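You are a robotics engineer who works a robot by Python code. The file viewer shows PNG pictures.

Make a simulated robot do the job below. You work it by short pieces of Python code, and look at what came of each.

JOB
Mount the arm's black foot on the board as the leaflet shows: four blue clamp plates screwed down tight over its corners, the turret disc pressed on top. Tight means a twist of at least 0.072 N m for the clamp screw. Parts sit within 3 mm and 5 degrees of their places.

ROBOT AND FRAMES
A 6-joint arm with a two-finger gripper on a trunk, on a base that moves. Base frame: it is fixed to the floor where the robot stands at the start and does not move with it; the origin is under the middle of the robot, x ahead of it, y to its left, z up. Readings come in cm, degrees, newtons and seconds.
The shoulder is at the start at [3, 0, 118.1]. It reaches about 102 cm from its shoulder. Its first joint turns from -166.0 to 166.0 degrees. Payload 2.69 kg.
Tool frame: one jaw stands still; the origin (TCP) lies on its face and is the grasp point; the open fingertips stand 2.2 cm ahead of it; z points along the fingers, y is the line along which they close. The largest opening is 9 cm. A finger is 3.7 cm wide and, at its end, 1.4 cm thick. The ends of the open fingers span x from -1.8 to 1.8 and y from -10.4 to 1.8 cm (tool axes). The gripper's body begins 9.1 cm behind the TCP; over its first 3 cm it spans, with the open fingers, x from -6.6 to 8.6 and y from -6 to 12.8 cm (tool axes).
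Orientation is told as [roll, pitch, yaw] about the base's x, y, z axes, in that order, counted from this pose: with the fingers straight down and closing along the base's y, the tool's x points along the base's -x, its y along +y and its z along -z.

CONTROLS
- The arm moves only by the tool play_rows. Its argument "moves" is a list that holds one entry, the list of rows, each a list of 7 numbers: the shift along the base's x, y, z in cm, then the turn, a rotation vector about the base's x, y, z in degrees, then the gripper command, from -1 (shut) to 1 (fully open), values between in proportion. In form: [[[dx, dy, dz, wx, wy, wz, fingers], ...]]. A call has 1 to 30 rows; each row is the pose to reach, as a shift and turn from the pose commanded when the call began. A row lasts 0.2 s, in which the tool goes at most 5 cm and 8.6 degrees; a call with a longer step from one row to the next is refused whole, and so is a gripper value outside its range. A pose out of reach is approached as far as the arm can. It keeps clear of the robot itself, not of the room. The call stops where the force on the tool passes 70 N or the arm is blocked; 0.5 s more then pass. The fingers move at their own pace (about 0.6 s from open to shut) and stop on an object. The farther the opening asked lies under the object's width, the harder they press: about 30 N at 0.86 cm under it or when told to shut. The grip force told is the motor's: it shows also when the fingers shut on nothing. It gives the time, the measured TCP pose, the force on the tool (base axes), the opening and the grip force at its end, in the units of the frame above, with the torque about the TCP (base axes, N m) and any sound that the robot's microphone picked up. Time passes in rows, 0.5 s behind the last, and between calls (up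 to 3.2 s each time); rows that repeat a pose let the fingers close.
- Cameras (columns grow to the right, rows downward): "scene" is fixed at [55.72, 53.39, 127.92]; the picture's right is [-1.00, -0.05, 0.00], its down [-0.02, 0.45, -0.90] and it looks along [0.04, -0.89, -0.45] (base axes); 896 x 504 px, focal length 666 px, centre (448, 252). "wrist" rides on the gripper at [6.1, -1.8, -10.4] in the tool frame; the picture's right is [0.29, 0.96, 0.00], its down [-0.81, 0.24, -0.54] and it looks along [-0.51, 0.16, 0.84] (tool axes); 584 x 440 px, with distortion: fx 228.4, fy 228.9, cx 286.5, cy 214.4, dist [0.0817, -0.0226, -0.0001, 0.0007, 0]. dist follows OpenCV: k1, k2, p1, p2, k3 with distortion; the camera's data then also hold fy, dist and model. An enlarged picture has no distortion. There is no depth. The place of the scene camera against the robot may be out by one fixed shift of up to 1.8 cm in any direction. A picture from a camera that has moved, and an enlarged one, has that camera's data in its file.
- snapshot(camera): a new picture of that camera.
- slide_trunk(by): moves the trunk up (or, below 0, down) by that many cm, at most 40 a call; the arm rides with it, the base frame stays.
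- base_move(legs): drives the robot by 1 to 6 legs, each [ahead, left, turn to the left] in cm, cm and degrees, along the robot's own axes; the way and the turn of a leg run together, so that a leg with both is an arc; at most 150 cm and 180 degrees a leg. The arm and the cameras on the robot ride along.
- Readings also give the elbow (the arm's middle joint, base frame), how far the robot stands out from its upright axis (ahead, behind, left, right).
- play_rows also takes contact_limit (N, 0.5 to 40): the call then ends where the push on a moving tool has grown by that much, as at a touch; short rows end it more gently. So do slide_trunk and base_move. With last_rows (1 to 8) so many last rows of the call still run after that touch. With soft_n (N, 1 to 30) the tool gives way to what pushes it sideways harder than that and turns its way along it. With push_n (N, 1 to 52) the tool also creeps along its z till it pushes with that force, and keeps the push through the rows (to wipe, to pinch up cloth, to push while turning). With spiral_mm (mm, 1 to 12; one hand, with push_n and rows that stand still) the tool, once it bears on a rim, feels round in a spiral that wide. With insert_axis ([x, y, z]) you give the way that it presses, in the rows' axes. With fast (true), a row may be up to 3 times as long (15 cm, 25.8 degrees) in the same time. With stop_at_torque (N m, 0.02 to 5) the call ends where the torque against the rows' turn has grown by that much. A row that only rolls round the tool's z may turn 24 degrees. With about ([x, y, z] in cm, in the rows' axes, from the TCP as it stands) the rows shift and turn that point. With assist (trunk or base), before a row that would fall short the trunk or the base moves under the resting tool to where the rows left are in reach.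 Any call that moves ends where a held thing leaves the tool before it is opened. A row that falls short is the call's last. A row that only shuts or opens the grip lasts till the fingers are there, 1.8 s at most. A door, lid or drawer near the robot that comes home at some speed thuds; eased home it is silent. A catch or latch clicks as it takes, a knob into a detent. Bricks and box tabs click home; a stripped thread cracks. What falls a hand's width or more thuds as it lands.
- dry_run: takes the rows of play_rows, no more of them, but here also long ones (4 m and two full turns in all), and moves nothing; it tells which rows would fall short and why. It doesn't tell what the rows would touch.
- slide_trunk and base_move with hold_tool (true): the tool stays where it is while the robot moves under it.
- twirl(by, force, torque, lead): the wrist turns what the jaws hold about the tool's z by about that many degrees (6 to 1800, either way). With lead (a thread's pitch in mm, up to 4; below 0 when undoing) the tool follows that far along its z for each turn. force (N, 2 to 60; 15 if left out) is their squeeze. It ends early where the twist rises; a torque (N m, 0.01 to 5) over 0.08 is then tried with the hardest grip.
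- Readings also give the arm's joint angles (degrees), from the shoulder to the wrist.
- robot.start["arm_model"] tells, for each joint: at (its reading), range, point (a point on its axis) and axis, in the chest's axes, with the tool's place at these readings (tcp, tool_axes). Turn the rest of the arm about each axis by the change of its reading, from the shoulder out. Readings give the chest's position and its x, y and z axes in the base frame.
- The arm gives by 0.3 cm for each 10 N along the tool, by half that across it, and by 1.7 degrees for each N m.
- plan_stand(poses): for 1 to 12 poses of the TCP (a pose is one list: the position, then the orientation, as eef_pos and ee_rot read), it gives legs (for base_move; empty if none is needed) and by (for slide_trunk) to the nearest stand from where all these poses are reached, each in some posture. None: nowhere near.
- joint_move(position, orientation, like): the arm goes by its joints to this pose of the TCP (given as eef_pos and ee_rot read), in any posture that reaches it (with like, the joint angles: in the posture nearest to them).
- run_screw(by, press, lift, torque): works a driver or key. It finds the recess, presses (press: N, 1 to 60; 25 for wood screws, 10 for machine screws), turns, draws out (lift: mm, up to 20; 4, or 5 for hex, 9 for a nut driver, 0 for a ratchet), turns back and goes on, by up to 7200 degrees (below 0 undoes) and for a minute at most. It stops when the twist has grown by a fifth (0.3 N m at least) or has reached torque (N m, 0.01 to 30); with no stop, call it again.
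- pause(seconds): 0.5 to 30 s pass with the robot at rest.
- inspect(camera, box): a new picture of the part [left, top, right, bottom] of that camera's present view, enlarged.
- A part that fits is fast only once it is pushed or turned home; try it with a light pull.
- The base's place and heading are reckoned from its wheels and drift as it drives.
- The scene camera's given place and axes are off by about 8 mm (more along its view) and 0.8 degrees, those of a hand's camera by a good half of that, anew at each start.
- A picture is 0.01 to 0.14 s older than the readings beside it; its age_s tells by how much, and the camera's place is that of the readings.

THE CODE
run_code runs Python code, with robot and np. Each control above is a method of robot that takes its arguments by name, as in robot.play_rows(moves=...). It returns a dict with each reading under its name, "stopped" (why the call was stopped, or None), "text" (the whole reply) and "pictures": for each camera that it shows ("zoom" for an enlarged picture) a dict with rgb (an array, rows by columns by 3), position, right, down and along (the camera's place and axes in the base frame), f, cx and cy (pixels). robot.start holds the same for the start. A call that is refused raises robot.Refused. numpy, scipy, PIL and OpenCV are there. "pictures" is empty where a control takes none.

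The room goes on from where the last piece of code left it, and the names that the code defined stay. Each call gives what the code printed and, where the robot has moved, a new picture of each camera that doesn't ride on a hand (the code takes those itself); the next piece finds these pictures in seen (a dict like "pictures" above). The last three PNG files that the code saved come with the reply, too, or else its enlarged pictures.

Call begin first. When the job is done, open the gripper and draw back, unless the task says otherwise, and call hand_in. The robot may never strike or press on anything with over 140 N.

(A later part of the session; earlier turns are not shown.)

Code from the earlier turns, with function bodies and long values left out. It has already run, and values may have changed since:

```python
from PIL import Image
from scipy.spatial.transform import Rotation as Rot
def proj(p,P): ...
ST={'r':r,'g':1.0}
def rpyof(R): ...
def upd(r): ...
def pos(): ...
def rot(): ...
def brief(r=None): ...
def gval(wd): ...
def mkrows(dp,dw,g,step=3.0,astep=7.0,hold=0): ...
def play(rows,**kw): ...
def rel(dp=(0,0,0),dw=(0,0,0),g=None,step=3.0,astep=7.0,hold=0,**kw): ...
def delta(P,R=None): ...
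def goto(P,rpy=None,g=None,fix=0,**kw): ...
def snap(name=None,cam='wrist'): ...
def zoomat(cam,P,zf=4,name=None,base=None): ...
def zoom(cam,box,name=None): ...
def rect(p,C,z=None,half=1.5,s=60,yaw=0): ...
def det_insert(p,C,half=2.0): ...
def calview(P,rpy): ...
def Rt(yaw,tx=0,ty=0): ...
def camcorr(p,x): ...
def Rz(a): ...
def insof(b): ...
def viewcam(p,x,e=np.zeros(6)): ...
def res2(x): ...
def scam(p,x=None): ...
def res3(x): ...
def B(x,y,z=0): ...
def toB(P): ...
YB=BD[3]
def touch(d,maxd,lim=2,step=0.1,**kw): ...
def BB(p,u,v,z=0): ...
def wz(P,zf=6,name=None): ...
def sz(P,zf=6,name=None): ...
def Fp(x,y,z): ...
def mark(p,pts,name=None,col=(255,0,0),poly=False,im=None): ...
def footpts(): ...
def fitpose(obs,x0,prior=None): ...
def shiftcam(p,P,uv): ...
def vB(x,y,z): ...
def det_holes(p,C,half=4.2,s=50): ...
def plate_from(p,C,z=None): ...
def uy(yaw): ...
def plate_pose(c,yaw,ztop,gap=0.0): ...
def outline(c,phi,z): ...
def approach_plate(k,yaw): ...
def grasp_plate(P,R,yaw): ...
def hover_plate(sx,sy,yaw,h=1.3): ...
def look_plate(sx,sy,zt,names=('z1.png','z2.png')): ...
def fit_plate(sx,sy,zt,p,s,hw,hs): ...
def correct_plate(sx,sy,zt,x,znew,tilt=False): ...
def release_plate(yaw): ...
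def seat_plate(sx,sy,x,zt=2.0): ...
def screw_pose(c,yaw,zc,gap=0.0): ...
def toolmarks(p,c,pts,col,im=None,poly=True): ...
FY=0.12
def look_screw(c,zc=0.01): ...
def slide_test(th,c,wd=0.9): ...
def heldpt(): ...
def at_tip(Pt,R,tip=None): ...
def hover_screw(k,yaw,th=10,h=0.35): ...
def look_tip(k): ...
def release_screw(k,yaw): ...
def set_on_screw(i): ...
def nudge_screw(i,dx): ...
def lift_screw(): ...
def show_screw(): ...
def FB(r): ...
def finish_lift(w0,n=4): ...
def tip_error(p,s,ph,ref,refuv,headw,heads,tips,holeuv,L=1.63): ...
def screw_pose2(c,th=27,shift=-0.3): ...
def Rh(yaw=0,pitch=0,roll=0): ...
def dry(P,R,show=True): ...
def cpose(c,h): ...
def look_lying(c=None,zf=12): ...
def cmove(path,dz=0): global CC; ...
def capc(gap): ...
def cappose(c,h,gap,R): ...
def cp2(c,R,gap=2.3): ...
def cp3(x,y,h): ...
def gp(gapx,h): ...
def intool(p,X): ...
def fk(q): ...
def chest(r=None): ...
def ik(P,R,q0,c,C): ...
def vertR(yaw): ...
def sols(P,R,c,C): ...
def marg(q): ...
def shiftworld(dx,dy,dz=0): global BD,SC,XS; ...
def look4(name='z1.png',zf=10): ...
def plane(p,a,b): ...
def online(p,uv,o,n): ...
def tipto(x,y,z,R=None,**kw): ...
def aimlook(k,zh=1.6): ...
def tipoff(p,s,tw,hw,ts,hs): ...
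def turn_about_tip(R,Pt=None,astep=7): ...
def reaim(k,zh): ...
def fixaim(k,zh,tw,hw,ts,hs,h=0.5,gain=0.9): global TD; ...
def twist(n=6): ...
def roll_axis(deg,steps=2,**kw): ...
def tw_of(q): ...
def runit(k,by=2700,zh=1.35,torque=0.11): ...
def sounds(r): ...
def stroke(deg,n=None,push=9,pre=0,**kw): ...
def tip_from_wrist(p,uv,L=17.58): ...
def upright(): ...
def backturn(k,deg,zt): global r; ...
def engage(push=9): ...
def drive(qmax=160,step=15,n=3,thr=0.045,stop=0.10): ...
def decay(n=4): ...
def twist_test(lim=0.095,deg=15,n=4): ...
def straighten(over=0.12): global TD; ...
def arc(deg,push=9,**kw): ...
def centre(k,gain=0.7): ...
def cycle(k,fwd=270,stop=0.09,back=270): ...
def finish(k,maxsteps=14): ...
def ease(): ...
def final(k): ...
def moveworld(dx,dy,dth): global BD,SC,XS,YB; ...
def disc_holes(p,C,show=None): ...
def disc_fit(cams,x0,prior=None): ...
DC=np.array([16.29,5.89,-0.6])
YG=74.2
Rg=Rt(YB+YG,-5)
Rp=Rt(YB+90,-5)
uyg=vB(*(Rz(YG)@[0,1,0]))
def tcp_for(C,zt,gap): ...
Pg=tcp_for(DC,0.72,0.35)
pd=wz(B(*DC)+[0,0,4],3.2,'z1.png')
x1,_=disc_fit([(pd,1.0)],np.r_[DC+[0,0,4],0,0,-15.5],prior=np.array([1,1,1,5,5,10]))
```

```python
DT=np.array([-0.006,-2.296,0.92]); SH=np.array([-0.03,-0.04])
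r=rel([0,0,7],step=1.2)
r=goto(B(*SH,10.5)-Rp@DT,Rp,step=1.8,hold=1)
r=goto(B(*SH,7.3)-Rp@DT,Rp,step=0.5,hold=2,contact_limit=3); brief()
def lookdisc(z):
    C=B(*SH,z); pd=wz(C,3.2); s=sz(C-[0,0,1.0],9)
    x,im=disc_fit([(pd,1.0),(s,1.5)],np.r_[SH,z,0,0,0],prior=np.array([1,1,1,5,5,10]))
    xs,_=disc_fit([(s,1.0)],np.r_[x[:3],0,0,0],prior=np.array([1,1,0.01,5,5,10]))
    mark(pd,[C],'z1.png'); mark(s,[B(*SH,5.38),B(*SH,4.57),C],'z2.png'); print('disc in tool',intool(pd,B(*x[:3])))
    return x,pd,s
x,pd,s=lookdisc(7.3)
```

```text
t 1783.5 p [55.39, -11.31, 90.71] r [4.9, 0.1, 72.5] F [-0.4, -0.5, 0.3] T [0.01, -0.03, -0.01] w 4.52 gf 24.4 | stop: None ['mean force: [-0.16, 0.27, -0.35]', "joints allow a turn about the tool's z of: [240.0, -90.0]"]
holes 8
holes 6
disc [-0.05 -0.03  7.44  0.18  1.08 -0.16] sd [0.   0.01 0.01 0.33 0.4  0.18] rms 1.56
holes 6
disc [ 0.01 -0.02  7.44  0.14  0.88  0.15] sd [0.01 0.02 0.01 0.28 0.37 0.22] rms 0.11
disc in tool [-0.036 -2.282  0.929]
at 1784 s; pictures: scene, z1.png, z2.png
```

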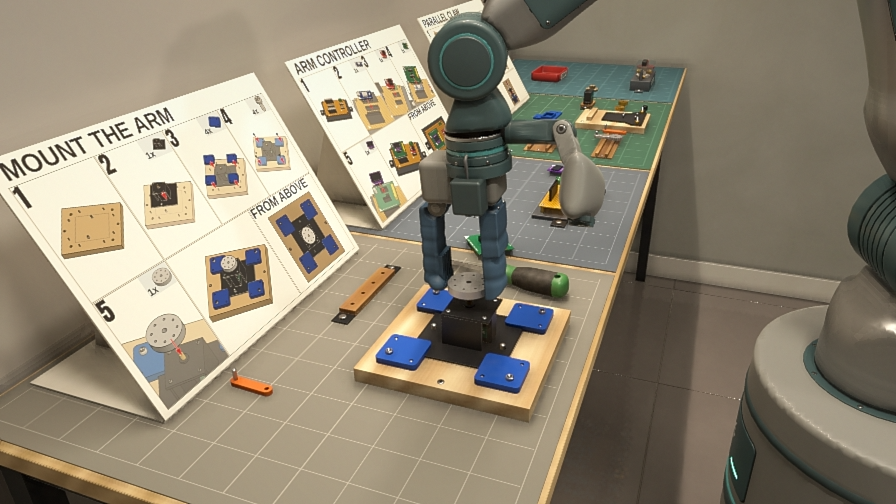

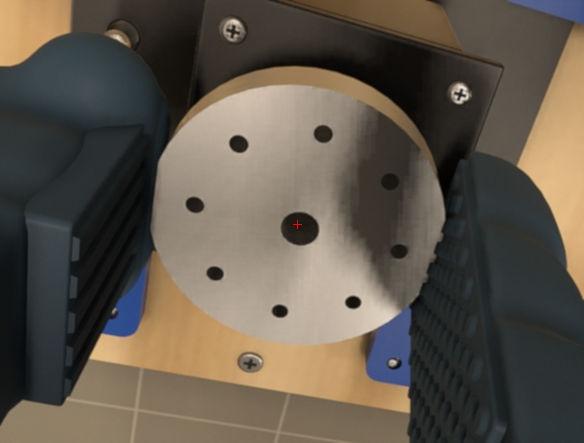

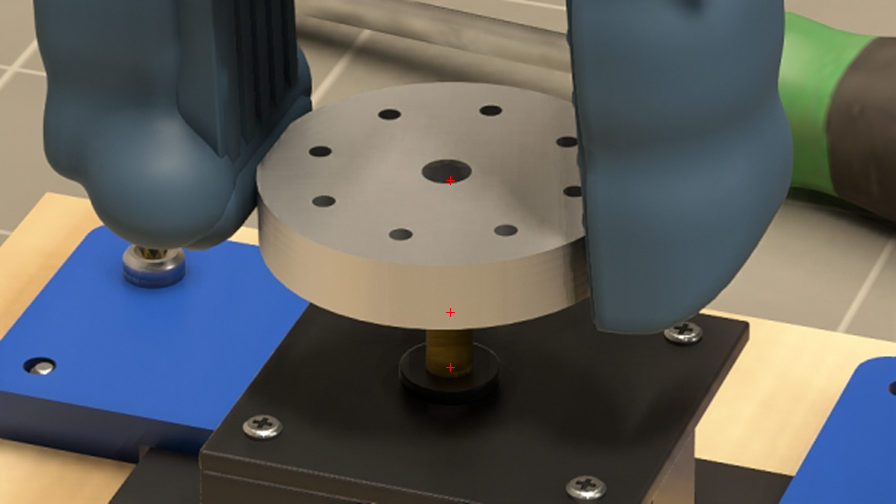

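```python
es=[shiftcam(pd,B(*P_),uv)[1] for P_,uv in [((1.76,-2.035,4.49),(232,30)),((-2.527,-2.014,4.5),(460,93))]]
pd2=dict(pd); pd2['position']=pd['position']+np.mean(es,0); print('cam shift',Rz(YB).T@np.mean(es,0))
x,im=disc_fit([(pd2,1.0),(s,1.5)],np.r_[SH,7.4,0,0,0],prior=np.array([1,1,1,5,5,10]))
w=vB(0,-0.9,0); c=rot()@DT; Q=Rot.from_rotvec(w,degrees=True).as_matrix()
e=SH-x[:2]
r=rel(c-Q@c+vB(e[0],e[1],-0.55),w,step=0.15,hold=2,contact_limit=3); brief()
x,pd,s=lookdisc(6.85)
```

```text
cam shift [0.075 0.037 0.002]
holes 8
holes 6
disc [-0.   -0.01  7.45  0.14  1.04 -0.09] sd [0.   0.01 0.01 0.33 0.4  0.18] rms 0.18
t 1784.9 p [55.46, -11.32, 90.06] r [4.0, -0.2, 72.6] F [0.8, 0.5, -0.6] T [-0.02, -0.03, -0.04] w 4.52 gf 24.6 | stop: None ['mean force: [-0.07, 0.05, -0.38]', "joints allow a turn about the tool's z of: [240.0, -90.0]"]
holes 7
holes 6
disc [-0.03 -0.19  6.86  0.27  0.2  -0.13] sd [0.   0.01 0.01 0.34 0.42 0.18] rms 0.5
holes 6
disc [-0.04 -0.19  6.86  0.41  0.06  0.1 ] sd [0.01 0.02 0.01 0.28 0.37 0.22] rms 0.04
disc in tool [ 0.01  -2.258  0.879]
at 1785 s; pictures: scene, z1.png, z2.png
```

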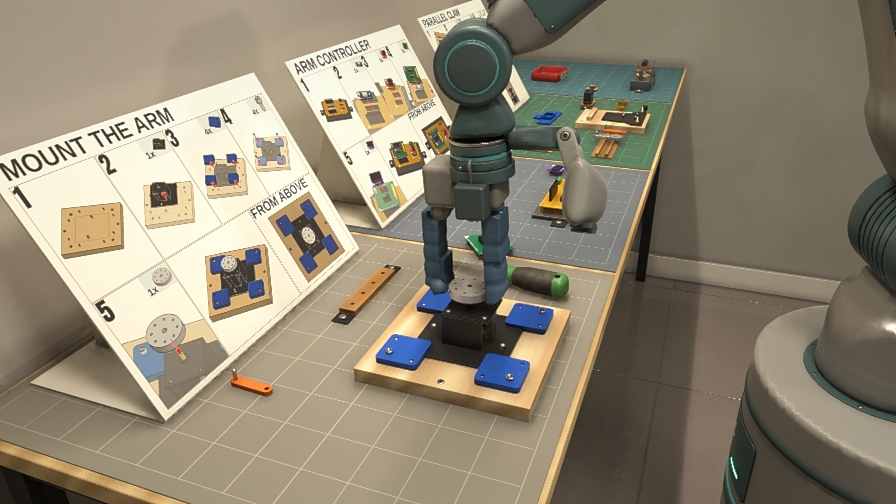

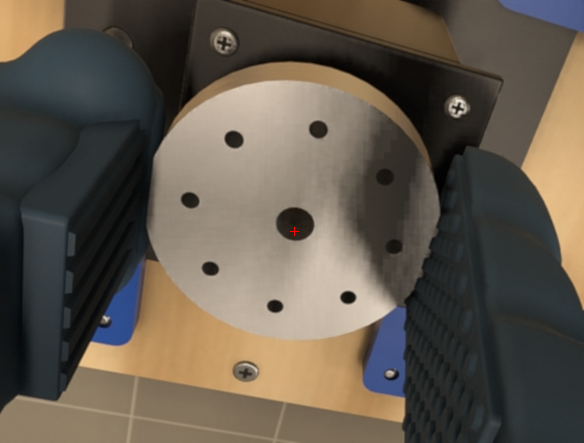

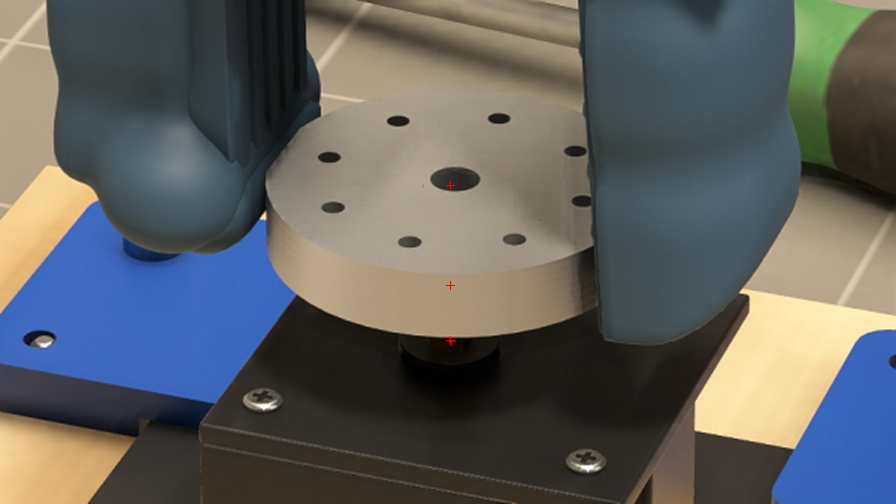

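```python
r=rel(vB(0.0,0.14,-0.1),step=0.05,hold=2,contact_limit=3); brief()
x,pd,s=lookdisc(6.75)
```

```text
t 1786.3 p [55.58, -11.27, 90.01] r [4.0, -0.2, 72.6] F [0.3, -0.5, -1.3] T [0.01, 0.01, 0.0] w 4.52 gf 24.4 | stop: None ['mean force: [-0.37, 0.01, -0.41]', "joints allow a turn about the tool's z of: [240.0, -90.0]"]
holes 7
holes 6
disc [ 0.1   0.    6.75  0.45  0.16 -0.03] sd [0.   0.01 0.01 0.34 0.42 0.18] rms 1.39
holes 6
disc [ 0.05 -0.    6.75  0.42  0.1   0.15] sd [0.01 0.02 0.01 0.28 0.37 0.22] rms 0.08
disc in tool [-0.014 -2.246  0.948]
at 1786 s; pictures: scene, z1.png, z2.png
```

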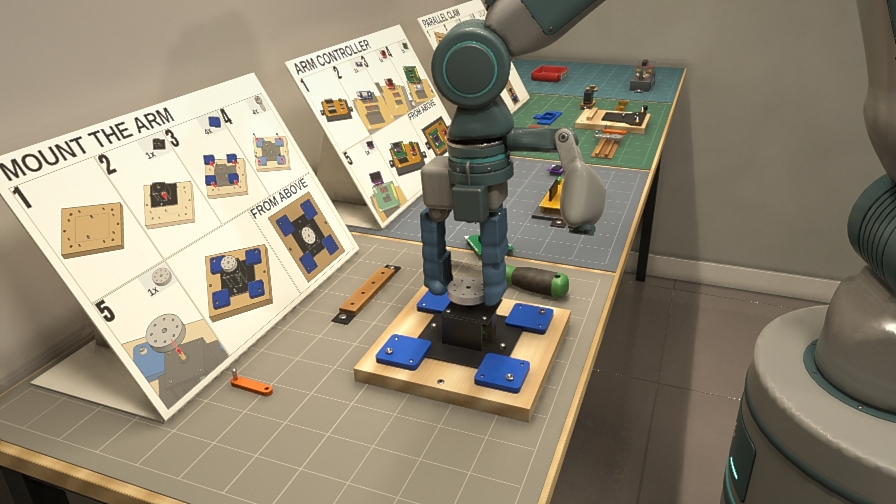

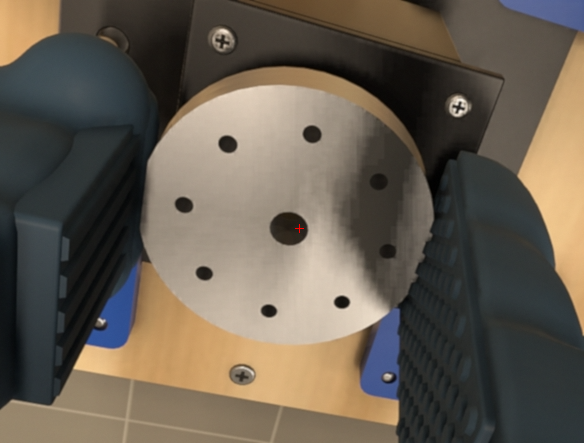

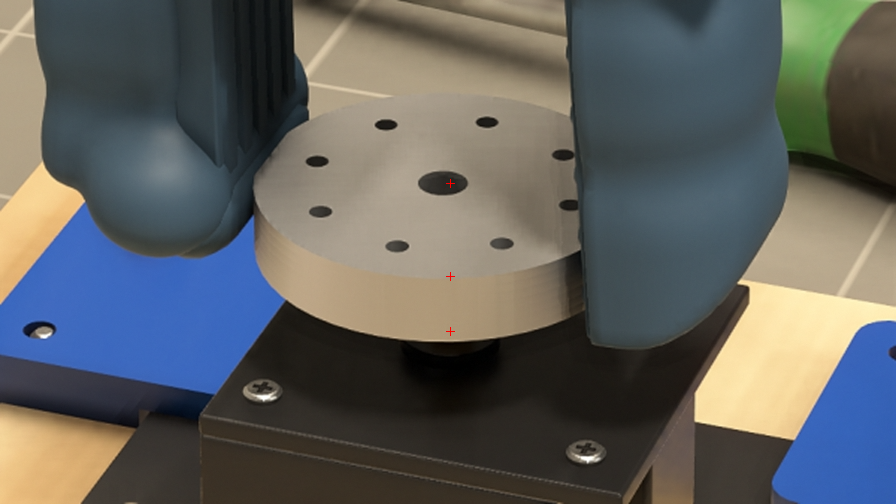

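```python
r=rel(vB(-0.07,-0.02,-0.05),step=0.04,hold=1,contact_limit=3)
r=rel([0,0,-1.0],step=0.05,hold=1,contact_limit=4); brief(); zt=toB(pos()+rot()@DT)[2]; print(zt)
x,pd,s=lookdisc(zt)
```

```text
t 1792.1 p [55.37, -11.2, 89.0] r [4.0, -0.1, 72.5] F [0.1, -0.1, 0.5] T [-0.07, 0.0, 0.02] w 4.52 gf 25.0 | stop: stopped in row 21: the force on the tool changed by as much as was asked; the commanded pose now lies on the row's line, as far along as the tool got ["joints allow a turn about the tool's z of: [240.0, -90.0]", 'heard: snap', "stopped in row 21: the force on the tool changed by as much as was asked; the commanded pose now lies on the row's line, as far along as the tool got"]
5.749990653899815
holes 7
holes 6
disc [-0.04  0.02  5.84  0.03  0.2  -0.1 ] sd [0.   0.01 0.01 0.34 0.42 0.18] rms 0.24
holes 6
disc [-0.05  0.02  5.84  0.15  0.    0.15] sd [0.01 0.02 0.01 0.28 0.38 0.22] rms 0.07
disc in tool [-0.001 -2.249  0.907]
at 1792 s; pictures: scene, z1.png, z2.png
```

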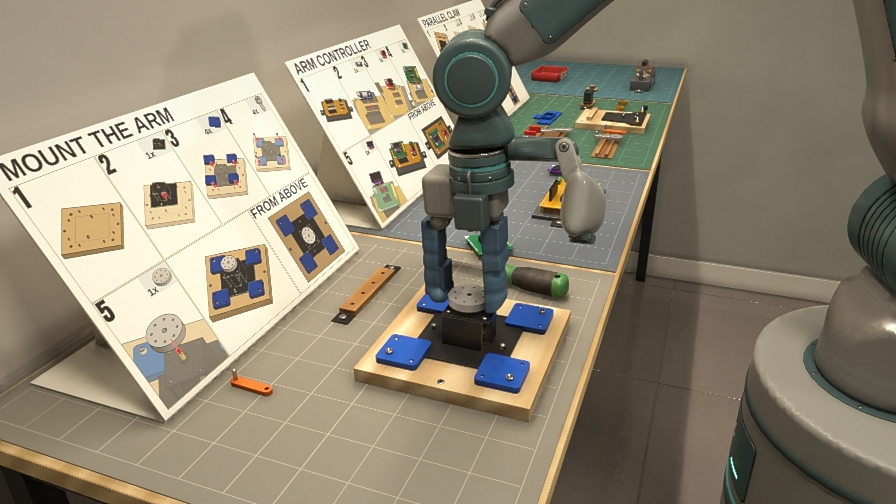

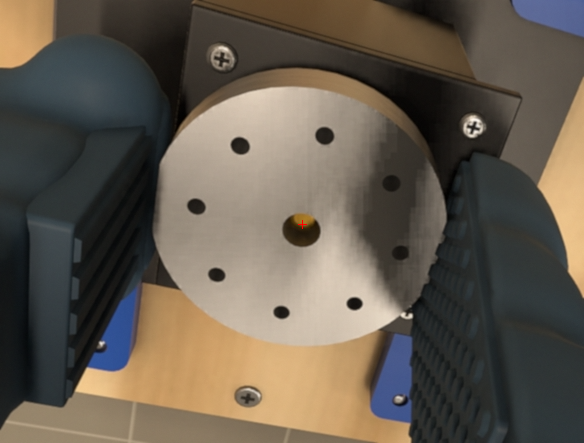

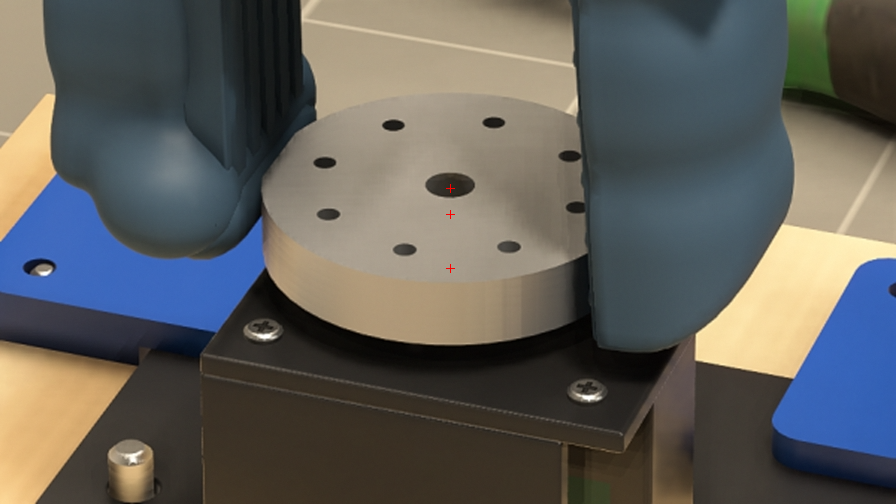

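```python
r=play([[0,0,0,0,0,0,ST['g']]]*12,push_n=15,insert_axis=[0,0,-1]) if False else None
for dz in (0.2,0.15,0.12):
    r=rel([0,0,-dz],step=0.05,hold=3); print(r['mean force'],round(toB(pos()+rot()@DT)[2],2),sounds(r))
    if r['mean force'][2]>13: break
x,pd,s=lookdisc(5.8)
F=r['mean force'][2]; r=rel([0,0,F*0.03],step=0.08,hold=3); print('released',r['mean force'],sounds(r))
for i in range(4):
    r=rel([0,0,0.05],step=0.025,hold=4); print('pull',r['mean force'],round(toB(pos()+rot()@DT)[2],2),sounds(r))
    if r['mean force'][2]<-2.0: break
x,pd,s=lookdisc(5.8)
```

```text
[-0.93, 0.24, 5.94] 5.74 []
[-1.93, 0.13, 8.55] 5.74 []
[-2.14, 0.4, 10.75] 5.74 []
holes 7
holes 6
disc [-0.07 -0.04  5.8   0.02  0.14 -0.19] sd [0.   0.01 0.01 0.34 0.42 0.18] rms 1.08
holes 6
disc [-0.03 -0.04  5.8   0.1  -0.07  0.15] sd [0.01 0.02 0.01 0.28 0.38 0.22] rms 0.07
disc in tool [-0.    -2.245  0.895]
released [-1.62, 0.24, 3.26] []
pull [-0.58, -0.15, 3.26] 5.74 []
pull [-0.79, -0.24, 3.08] 5.74 []
pull [-0.59, -0.12, 0.68] 5.74 []
pull [0.34, -0.47, -2.01] 5.75 []
holes 7
holes 6
disc [-0.07  0.03  5.85 -0.13  0.38 -0.14] sd [0.   0.01 0.01 0.34 0.42 0.18] rms 1.06
holes 6
disc [-0.03  0.03  5.85  0.1   0.19  0.13] sd [0.01 0.02 0.01 0.28 0.38 0.22] rms 0.05
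disc in tool [ 0.001 -2.287  0.817]
at 1803 s; pictures: scene, z1.png, z2.png
```

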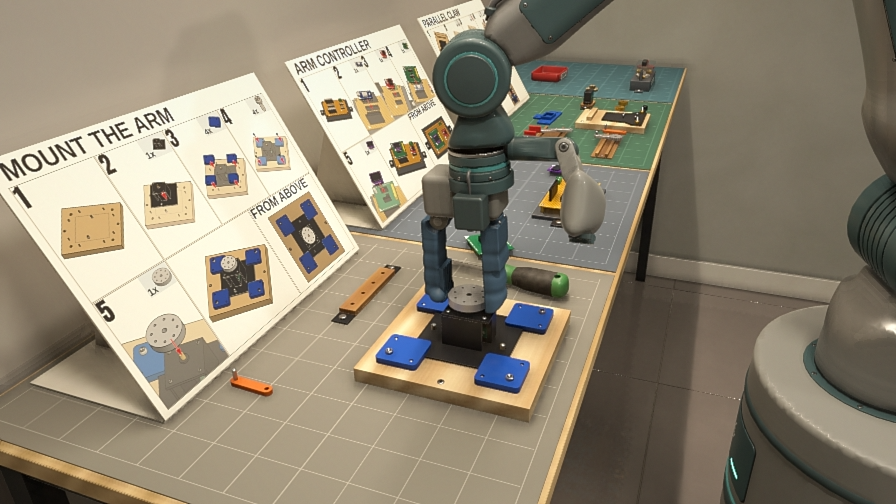

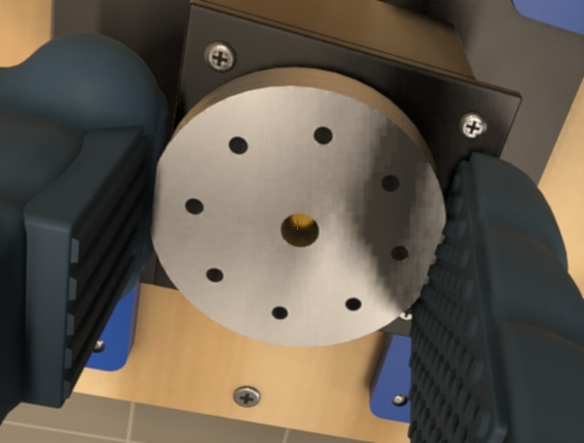

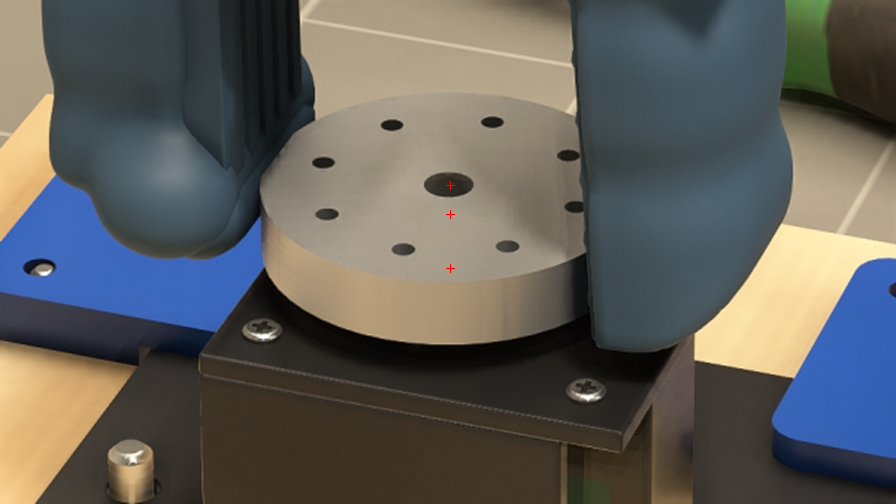

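```python
r=rel([0,0,-0.2],step=0.05,hold=3); print(r['mean force'],sounds(r))
r=rel([0,0,0.06],step=0.05,hold=1)
r=rel([0,0,0],g=gval(5.0),hold=3); r=rel([0,0,0],g=gval(6.0),hold=3); brief()
r=rel(vB(-0.4,0,0.15),step=0.12); r=rel([0,0,3],step=0.4,contact_limit=4); brief()
r=rel([0,0,9],step=1.5,g=1,hold=3); brief()
pd=wz(B(0,0,5.8),4); s=sz(B(0,0,4.5),9,'z2.png')
x,im=disc_fit([(pd,1.0),(s,1.5)],np.r_[SH,5.8,0,0,0],prior=np.array([1,1,1,5,5,10]))
p=wz(B(0,0,1),1.5,'z1.png'); s=sz(B(0,0,1.5),3.6,'z3.png')
```

```text
[-1.26, 0.2, 3.08] []
t 1807.8 p [55.38, -11.16, 88.95] r [3.9, 0.0, 72.4] F [0.0, 0.1, 0.5] T [-0.01, 0.04, 0.01] w 6.0 gf 0.1 | stop: None ['mean force: [-0.33, 0.04, 0.32]', "joints allow a turn about the tool's z of: [240.0, -90.0]"]
t 1810.8 p [54.93, -11.02, 92.06] r [3.9, 0.0, 72.4] F [-0.3, -0.1, -0.2] T [0.0, -0.01, 0.02] w 6.0 gf 0.1 | stop: None ["joints allow a turn about the tool's z of: [240.0, -90.0]"]
t 1812.6 p [55.06, -10.89, 101.12] r [4.0, 0.0, 72.4] F [0.0, -0.6, 0.3] T [0.01, 0.01, -0.03] w 9.0 gf 0.2 | stop: None ['mean force: [-0.26, 0.19, 0.26]', "joints allow a turn about the tool's z of: [240.0, -90.0]"]
holes 8
holes 8
disc [-0.03  0.12  5.9   0.06  0.21 -0.07] sd [0.01 0.01 0.01 0.36 0.36 0.2 ] rms 0.38
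at 1813 s; pictures: scene, z2.png, z1.png, z3.png
```

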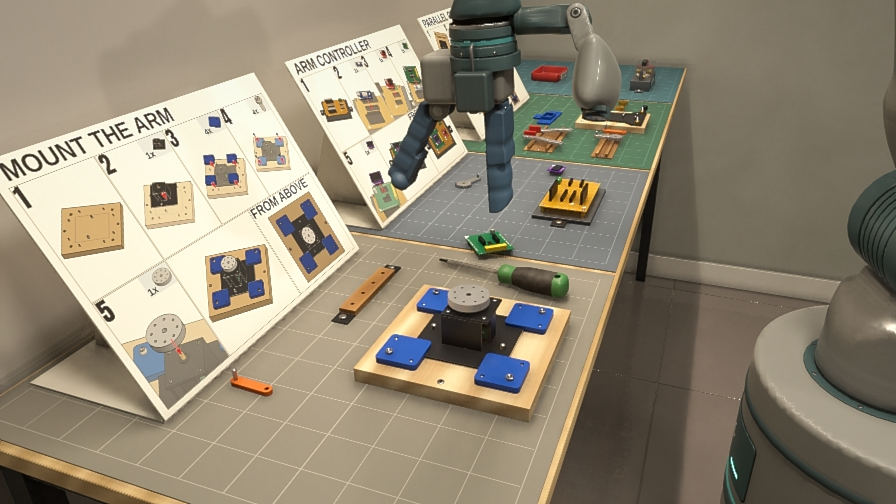

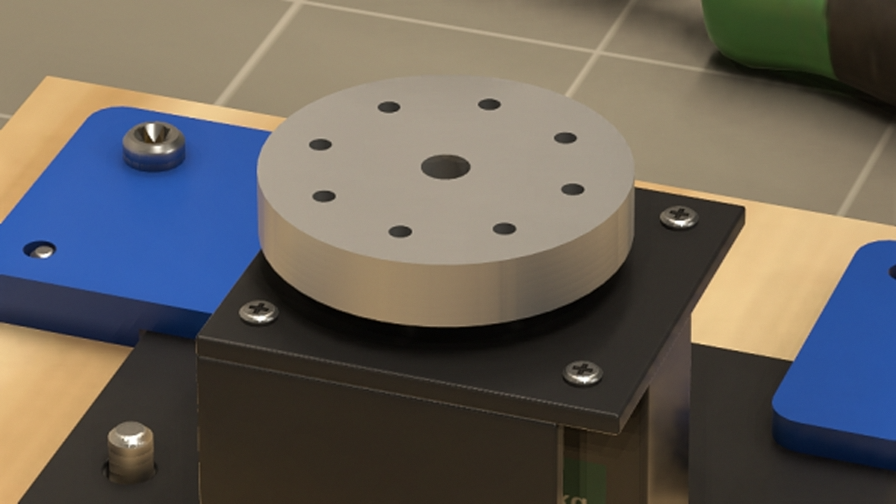

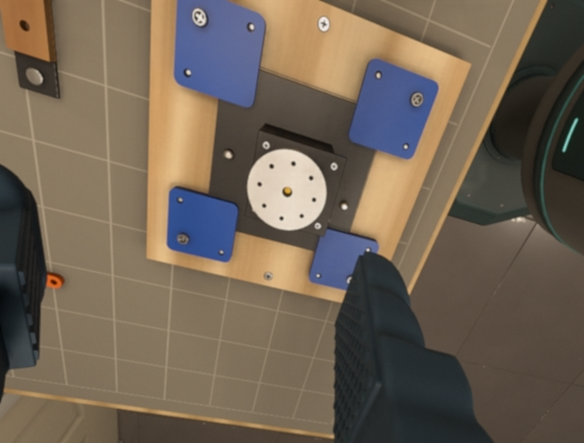

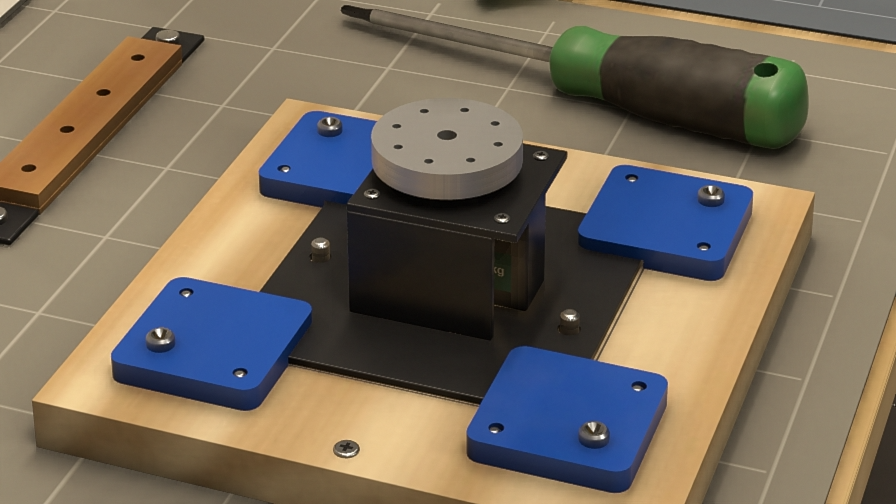

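```python
for k in [(1,1),(1,-1),(-1,-1),(-1,1)]:
    C=B(5.8*k[0],5.8*k[1],0.8); s=sz(C,9); hs,im=det_holes(s,C)
    print(k,'pin holes',[np.round(BB(s,*uv,0.8)[:2],2).tolist() for uv,d in hs])
r=rel(vB(-8,0,14),step=2.0,hold=2); brief()
r=upd(robot.pause(seconds=3)); print(sounds(r))
now=snap(None,'scene'); st=robot.start['pictures']['scene']
Image.fromarray(np.vstack([np.asarray(st['rgb']).astype(np.uint8),np.asarray(now['rgb']).astype(np.uint8)])).save('z1.png')
s=sz(B(0,0,1.5),3.6); print('disc px',proj(s,B(*SH,5.8))[0]); mark(s,[B(*SH,5.8)]+[B(7*a,7*b,1.2) for a in (1,-1) for b in (1,-1)]+[B(4.5,0,0.88),B(-4.5,1.2,0.88)],'z2.png')
```

```text
(1, 1) pin holes [[4.06, 7.5], [7.46, 4.12]]
(1, -1) pin holes [[7.52, -4.02]]
(-1, -1) pin holes [[-7.47, -4.12], [-4.08, -7.49]]
(-1, 1) pin holes [[-7.54, 4.05], [-4.16, 7.45]]
t 1815.0 p [47.41, -8.67, 115.01] r [4.0, 0.0, 72.4] F [1.0, 0.7, 0.5] T [0.0, -0.02, -0.03] w 9.0 gf 0.1 | stop: None ['mean force: [-0.23, 0.23, 0.52]', "joints allow a turn about the tool's z of: [240.0, -100.0]"]
[]
disc px [448.809 135.061]
at 1818 s; pictures: scene, z1.png, z2.png
```

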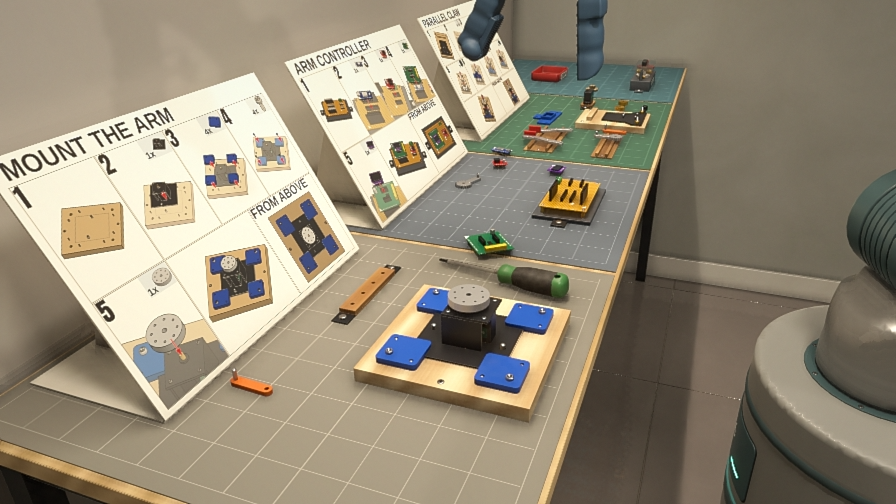

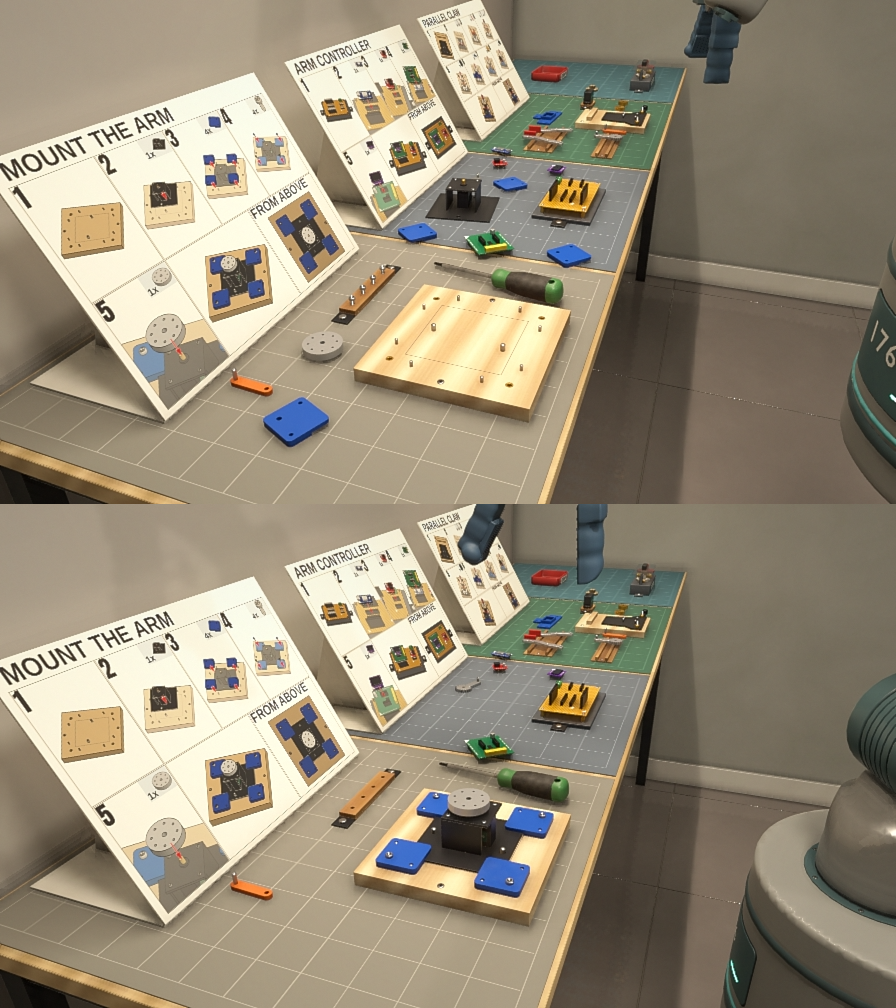

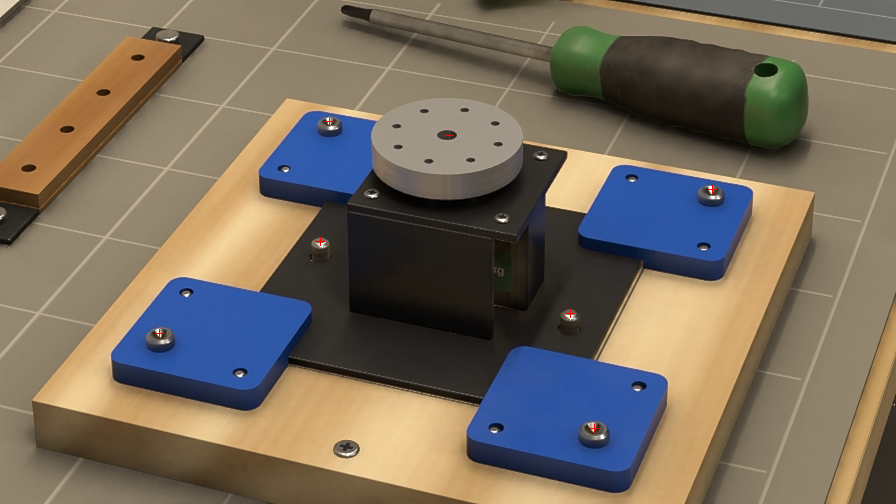

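Request:
hand_in()

```text
Handed in.
```

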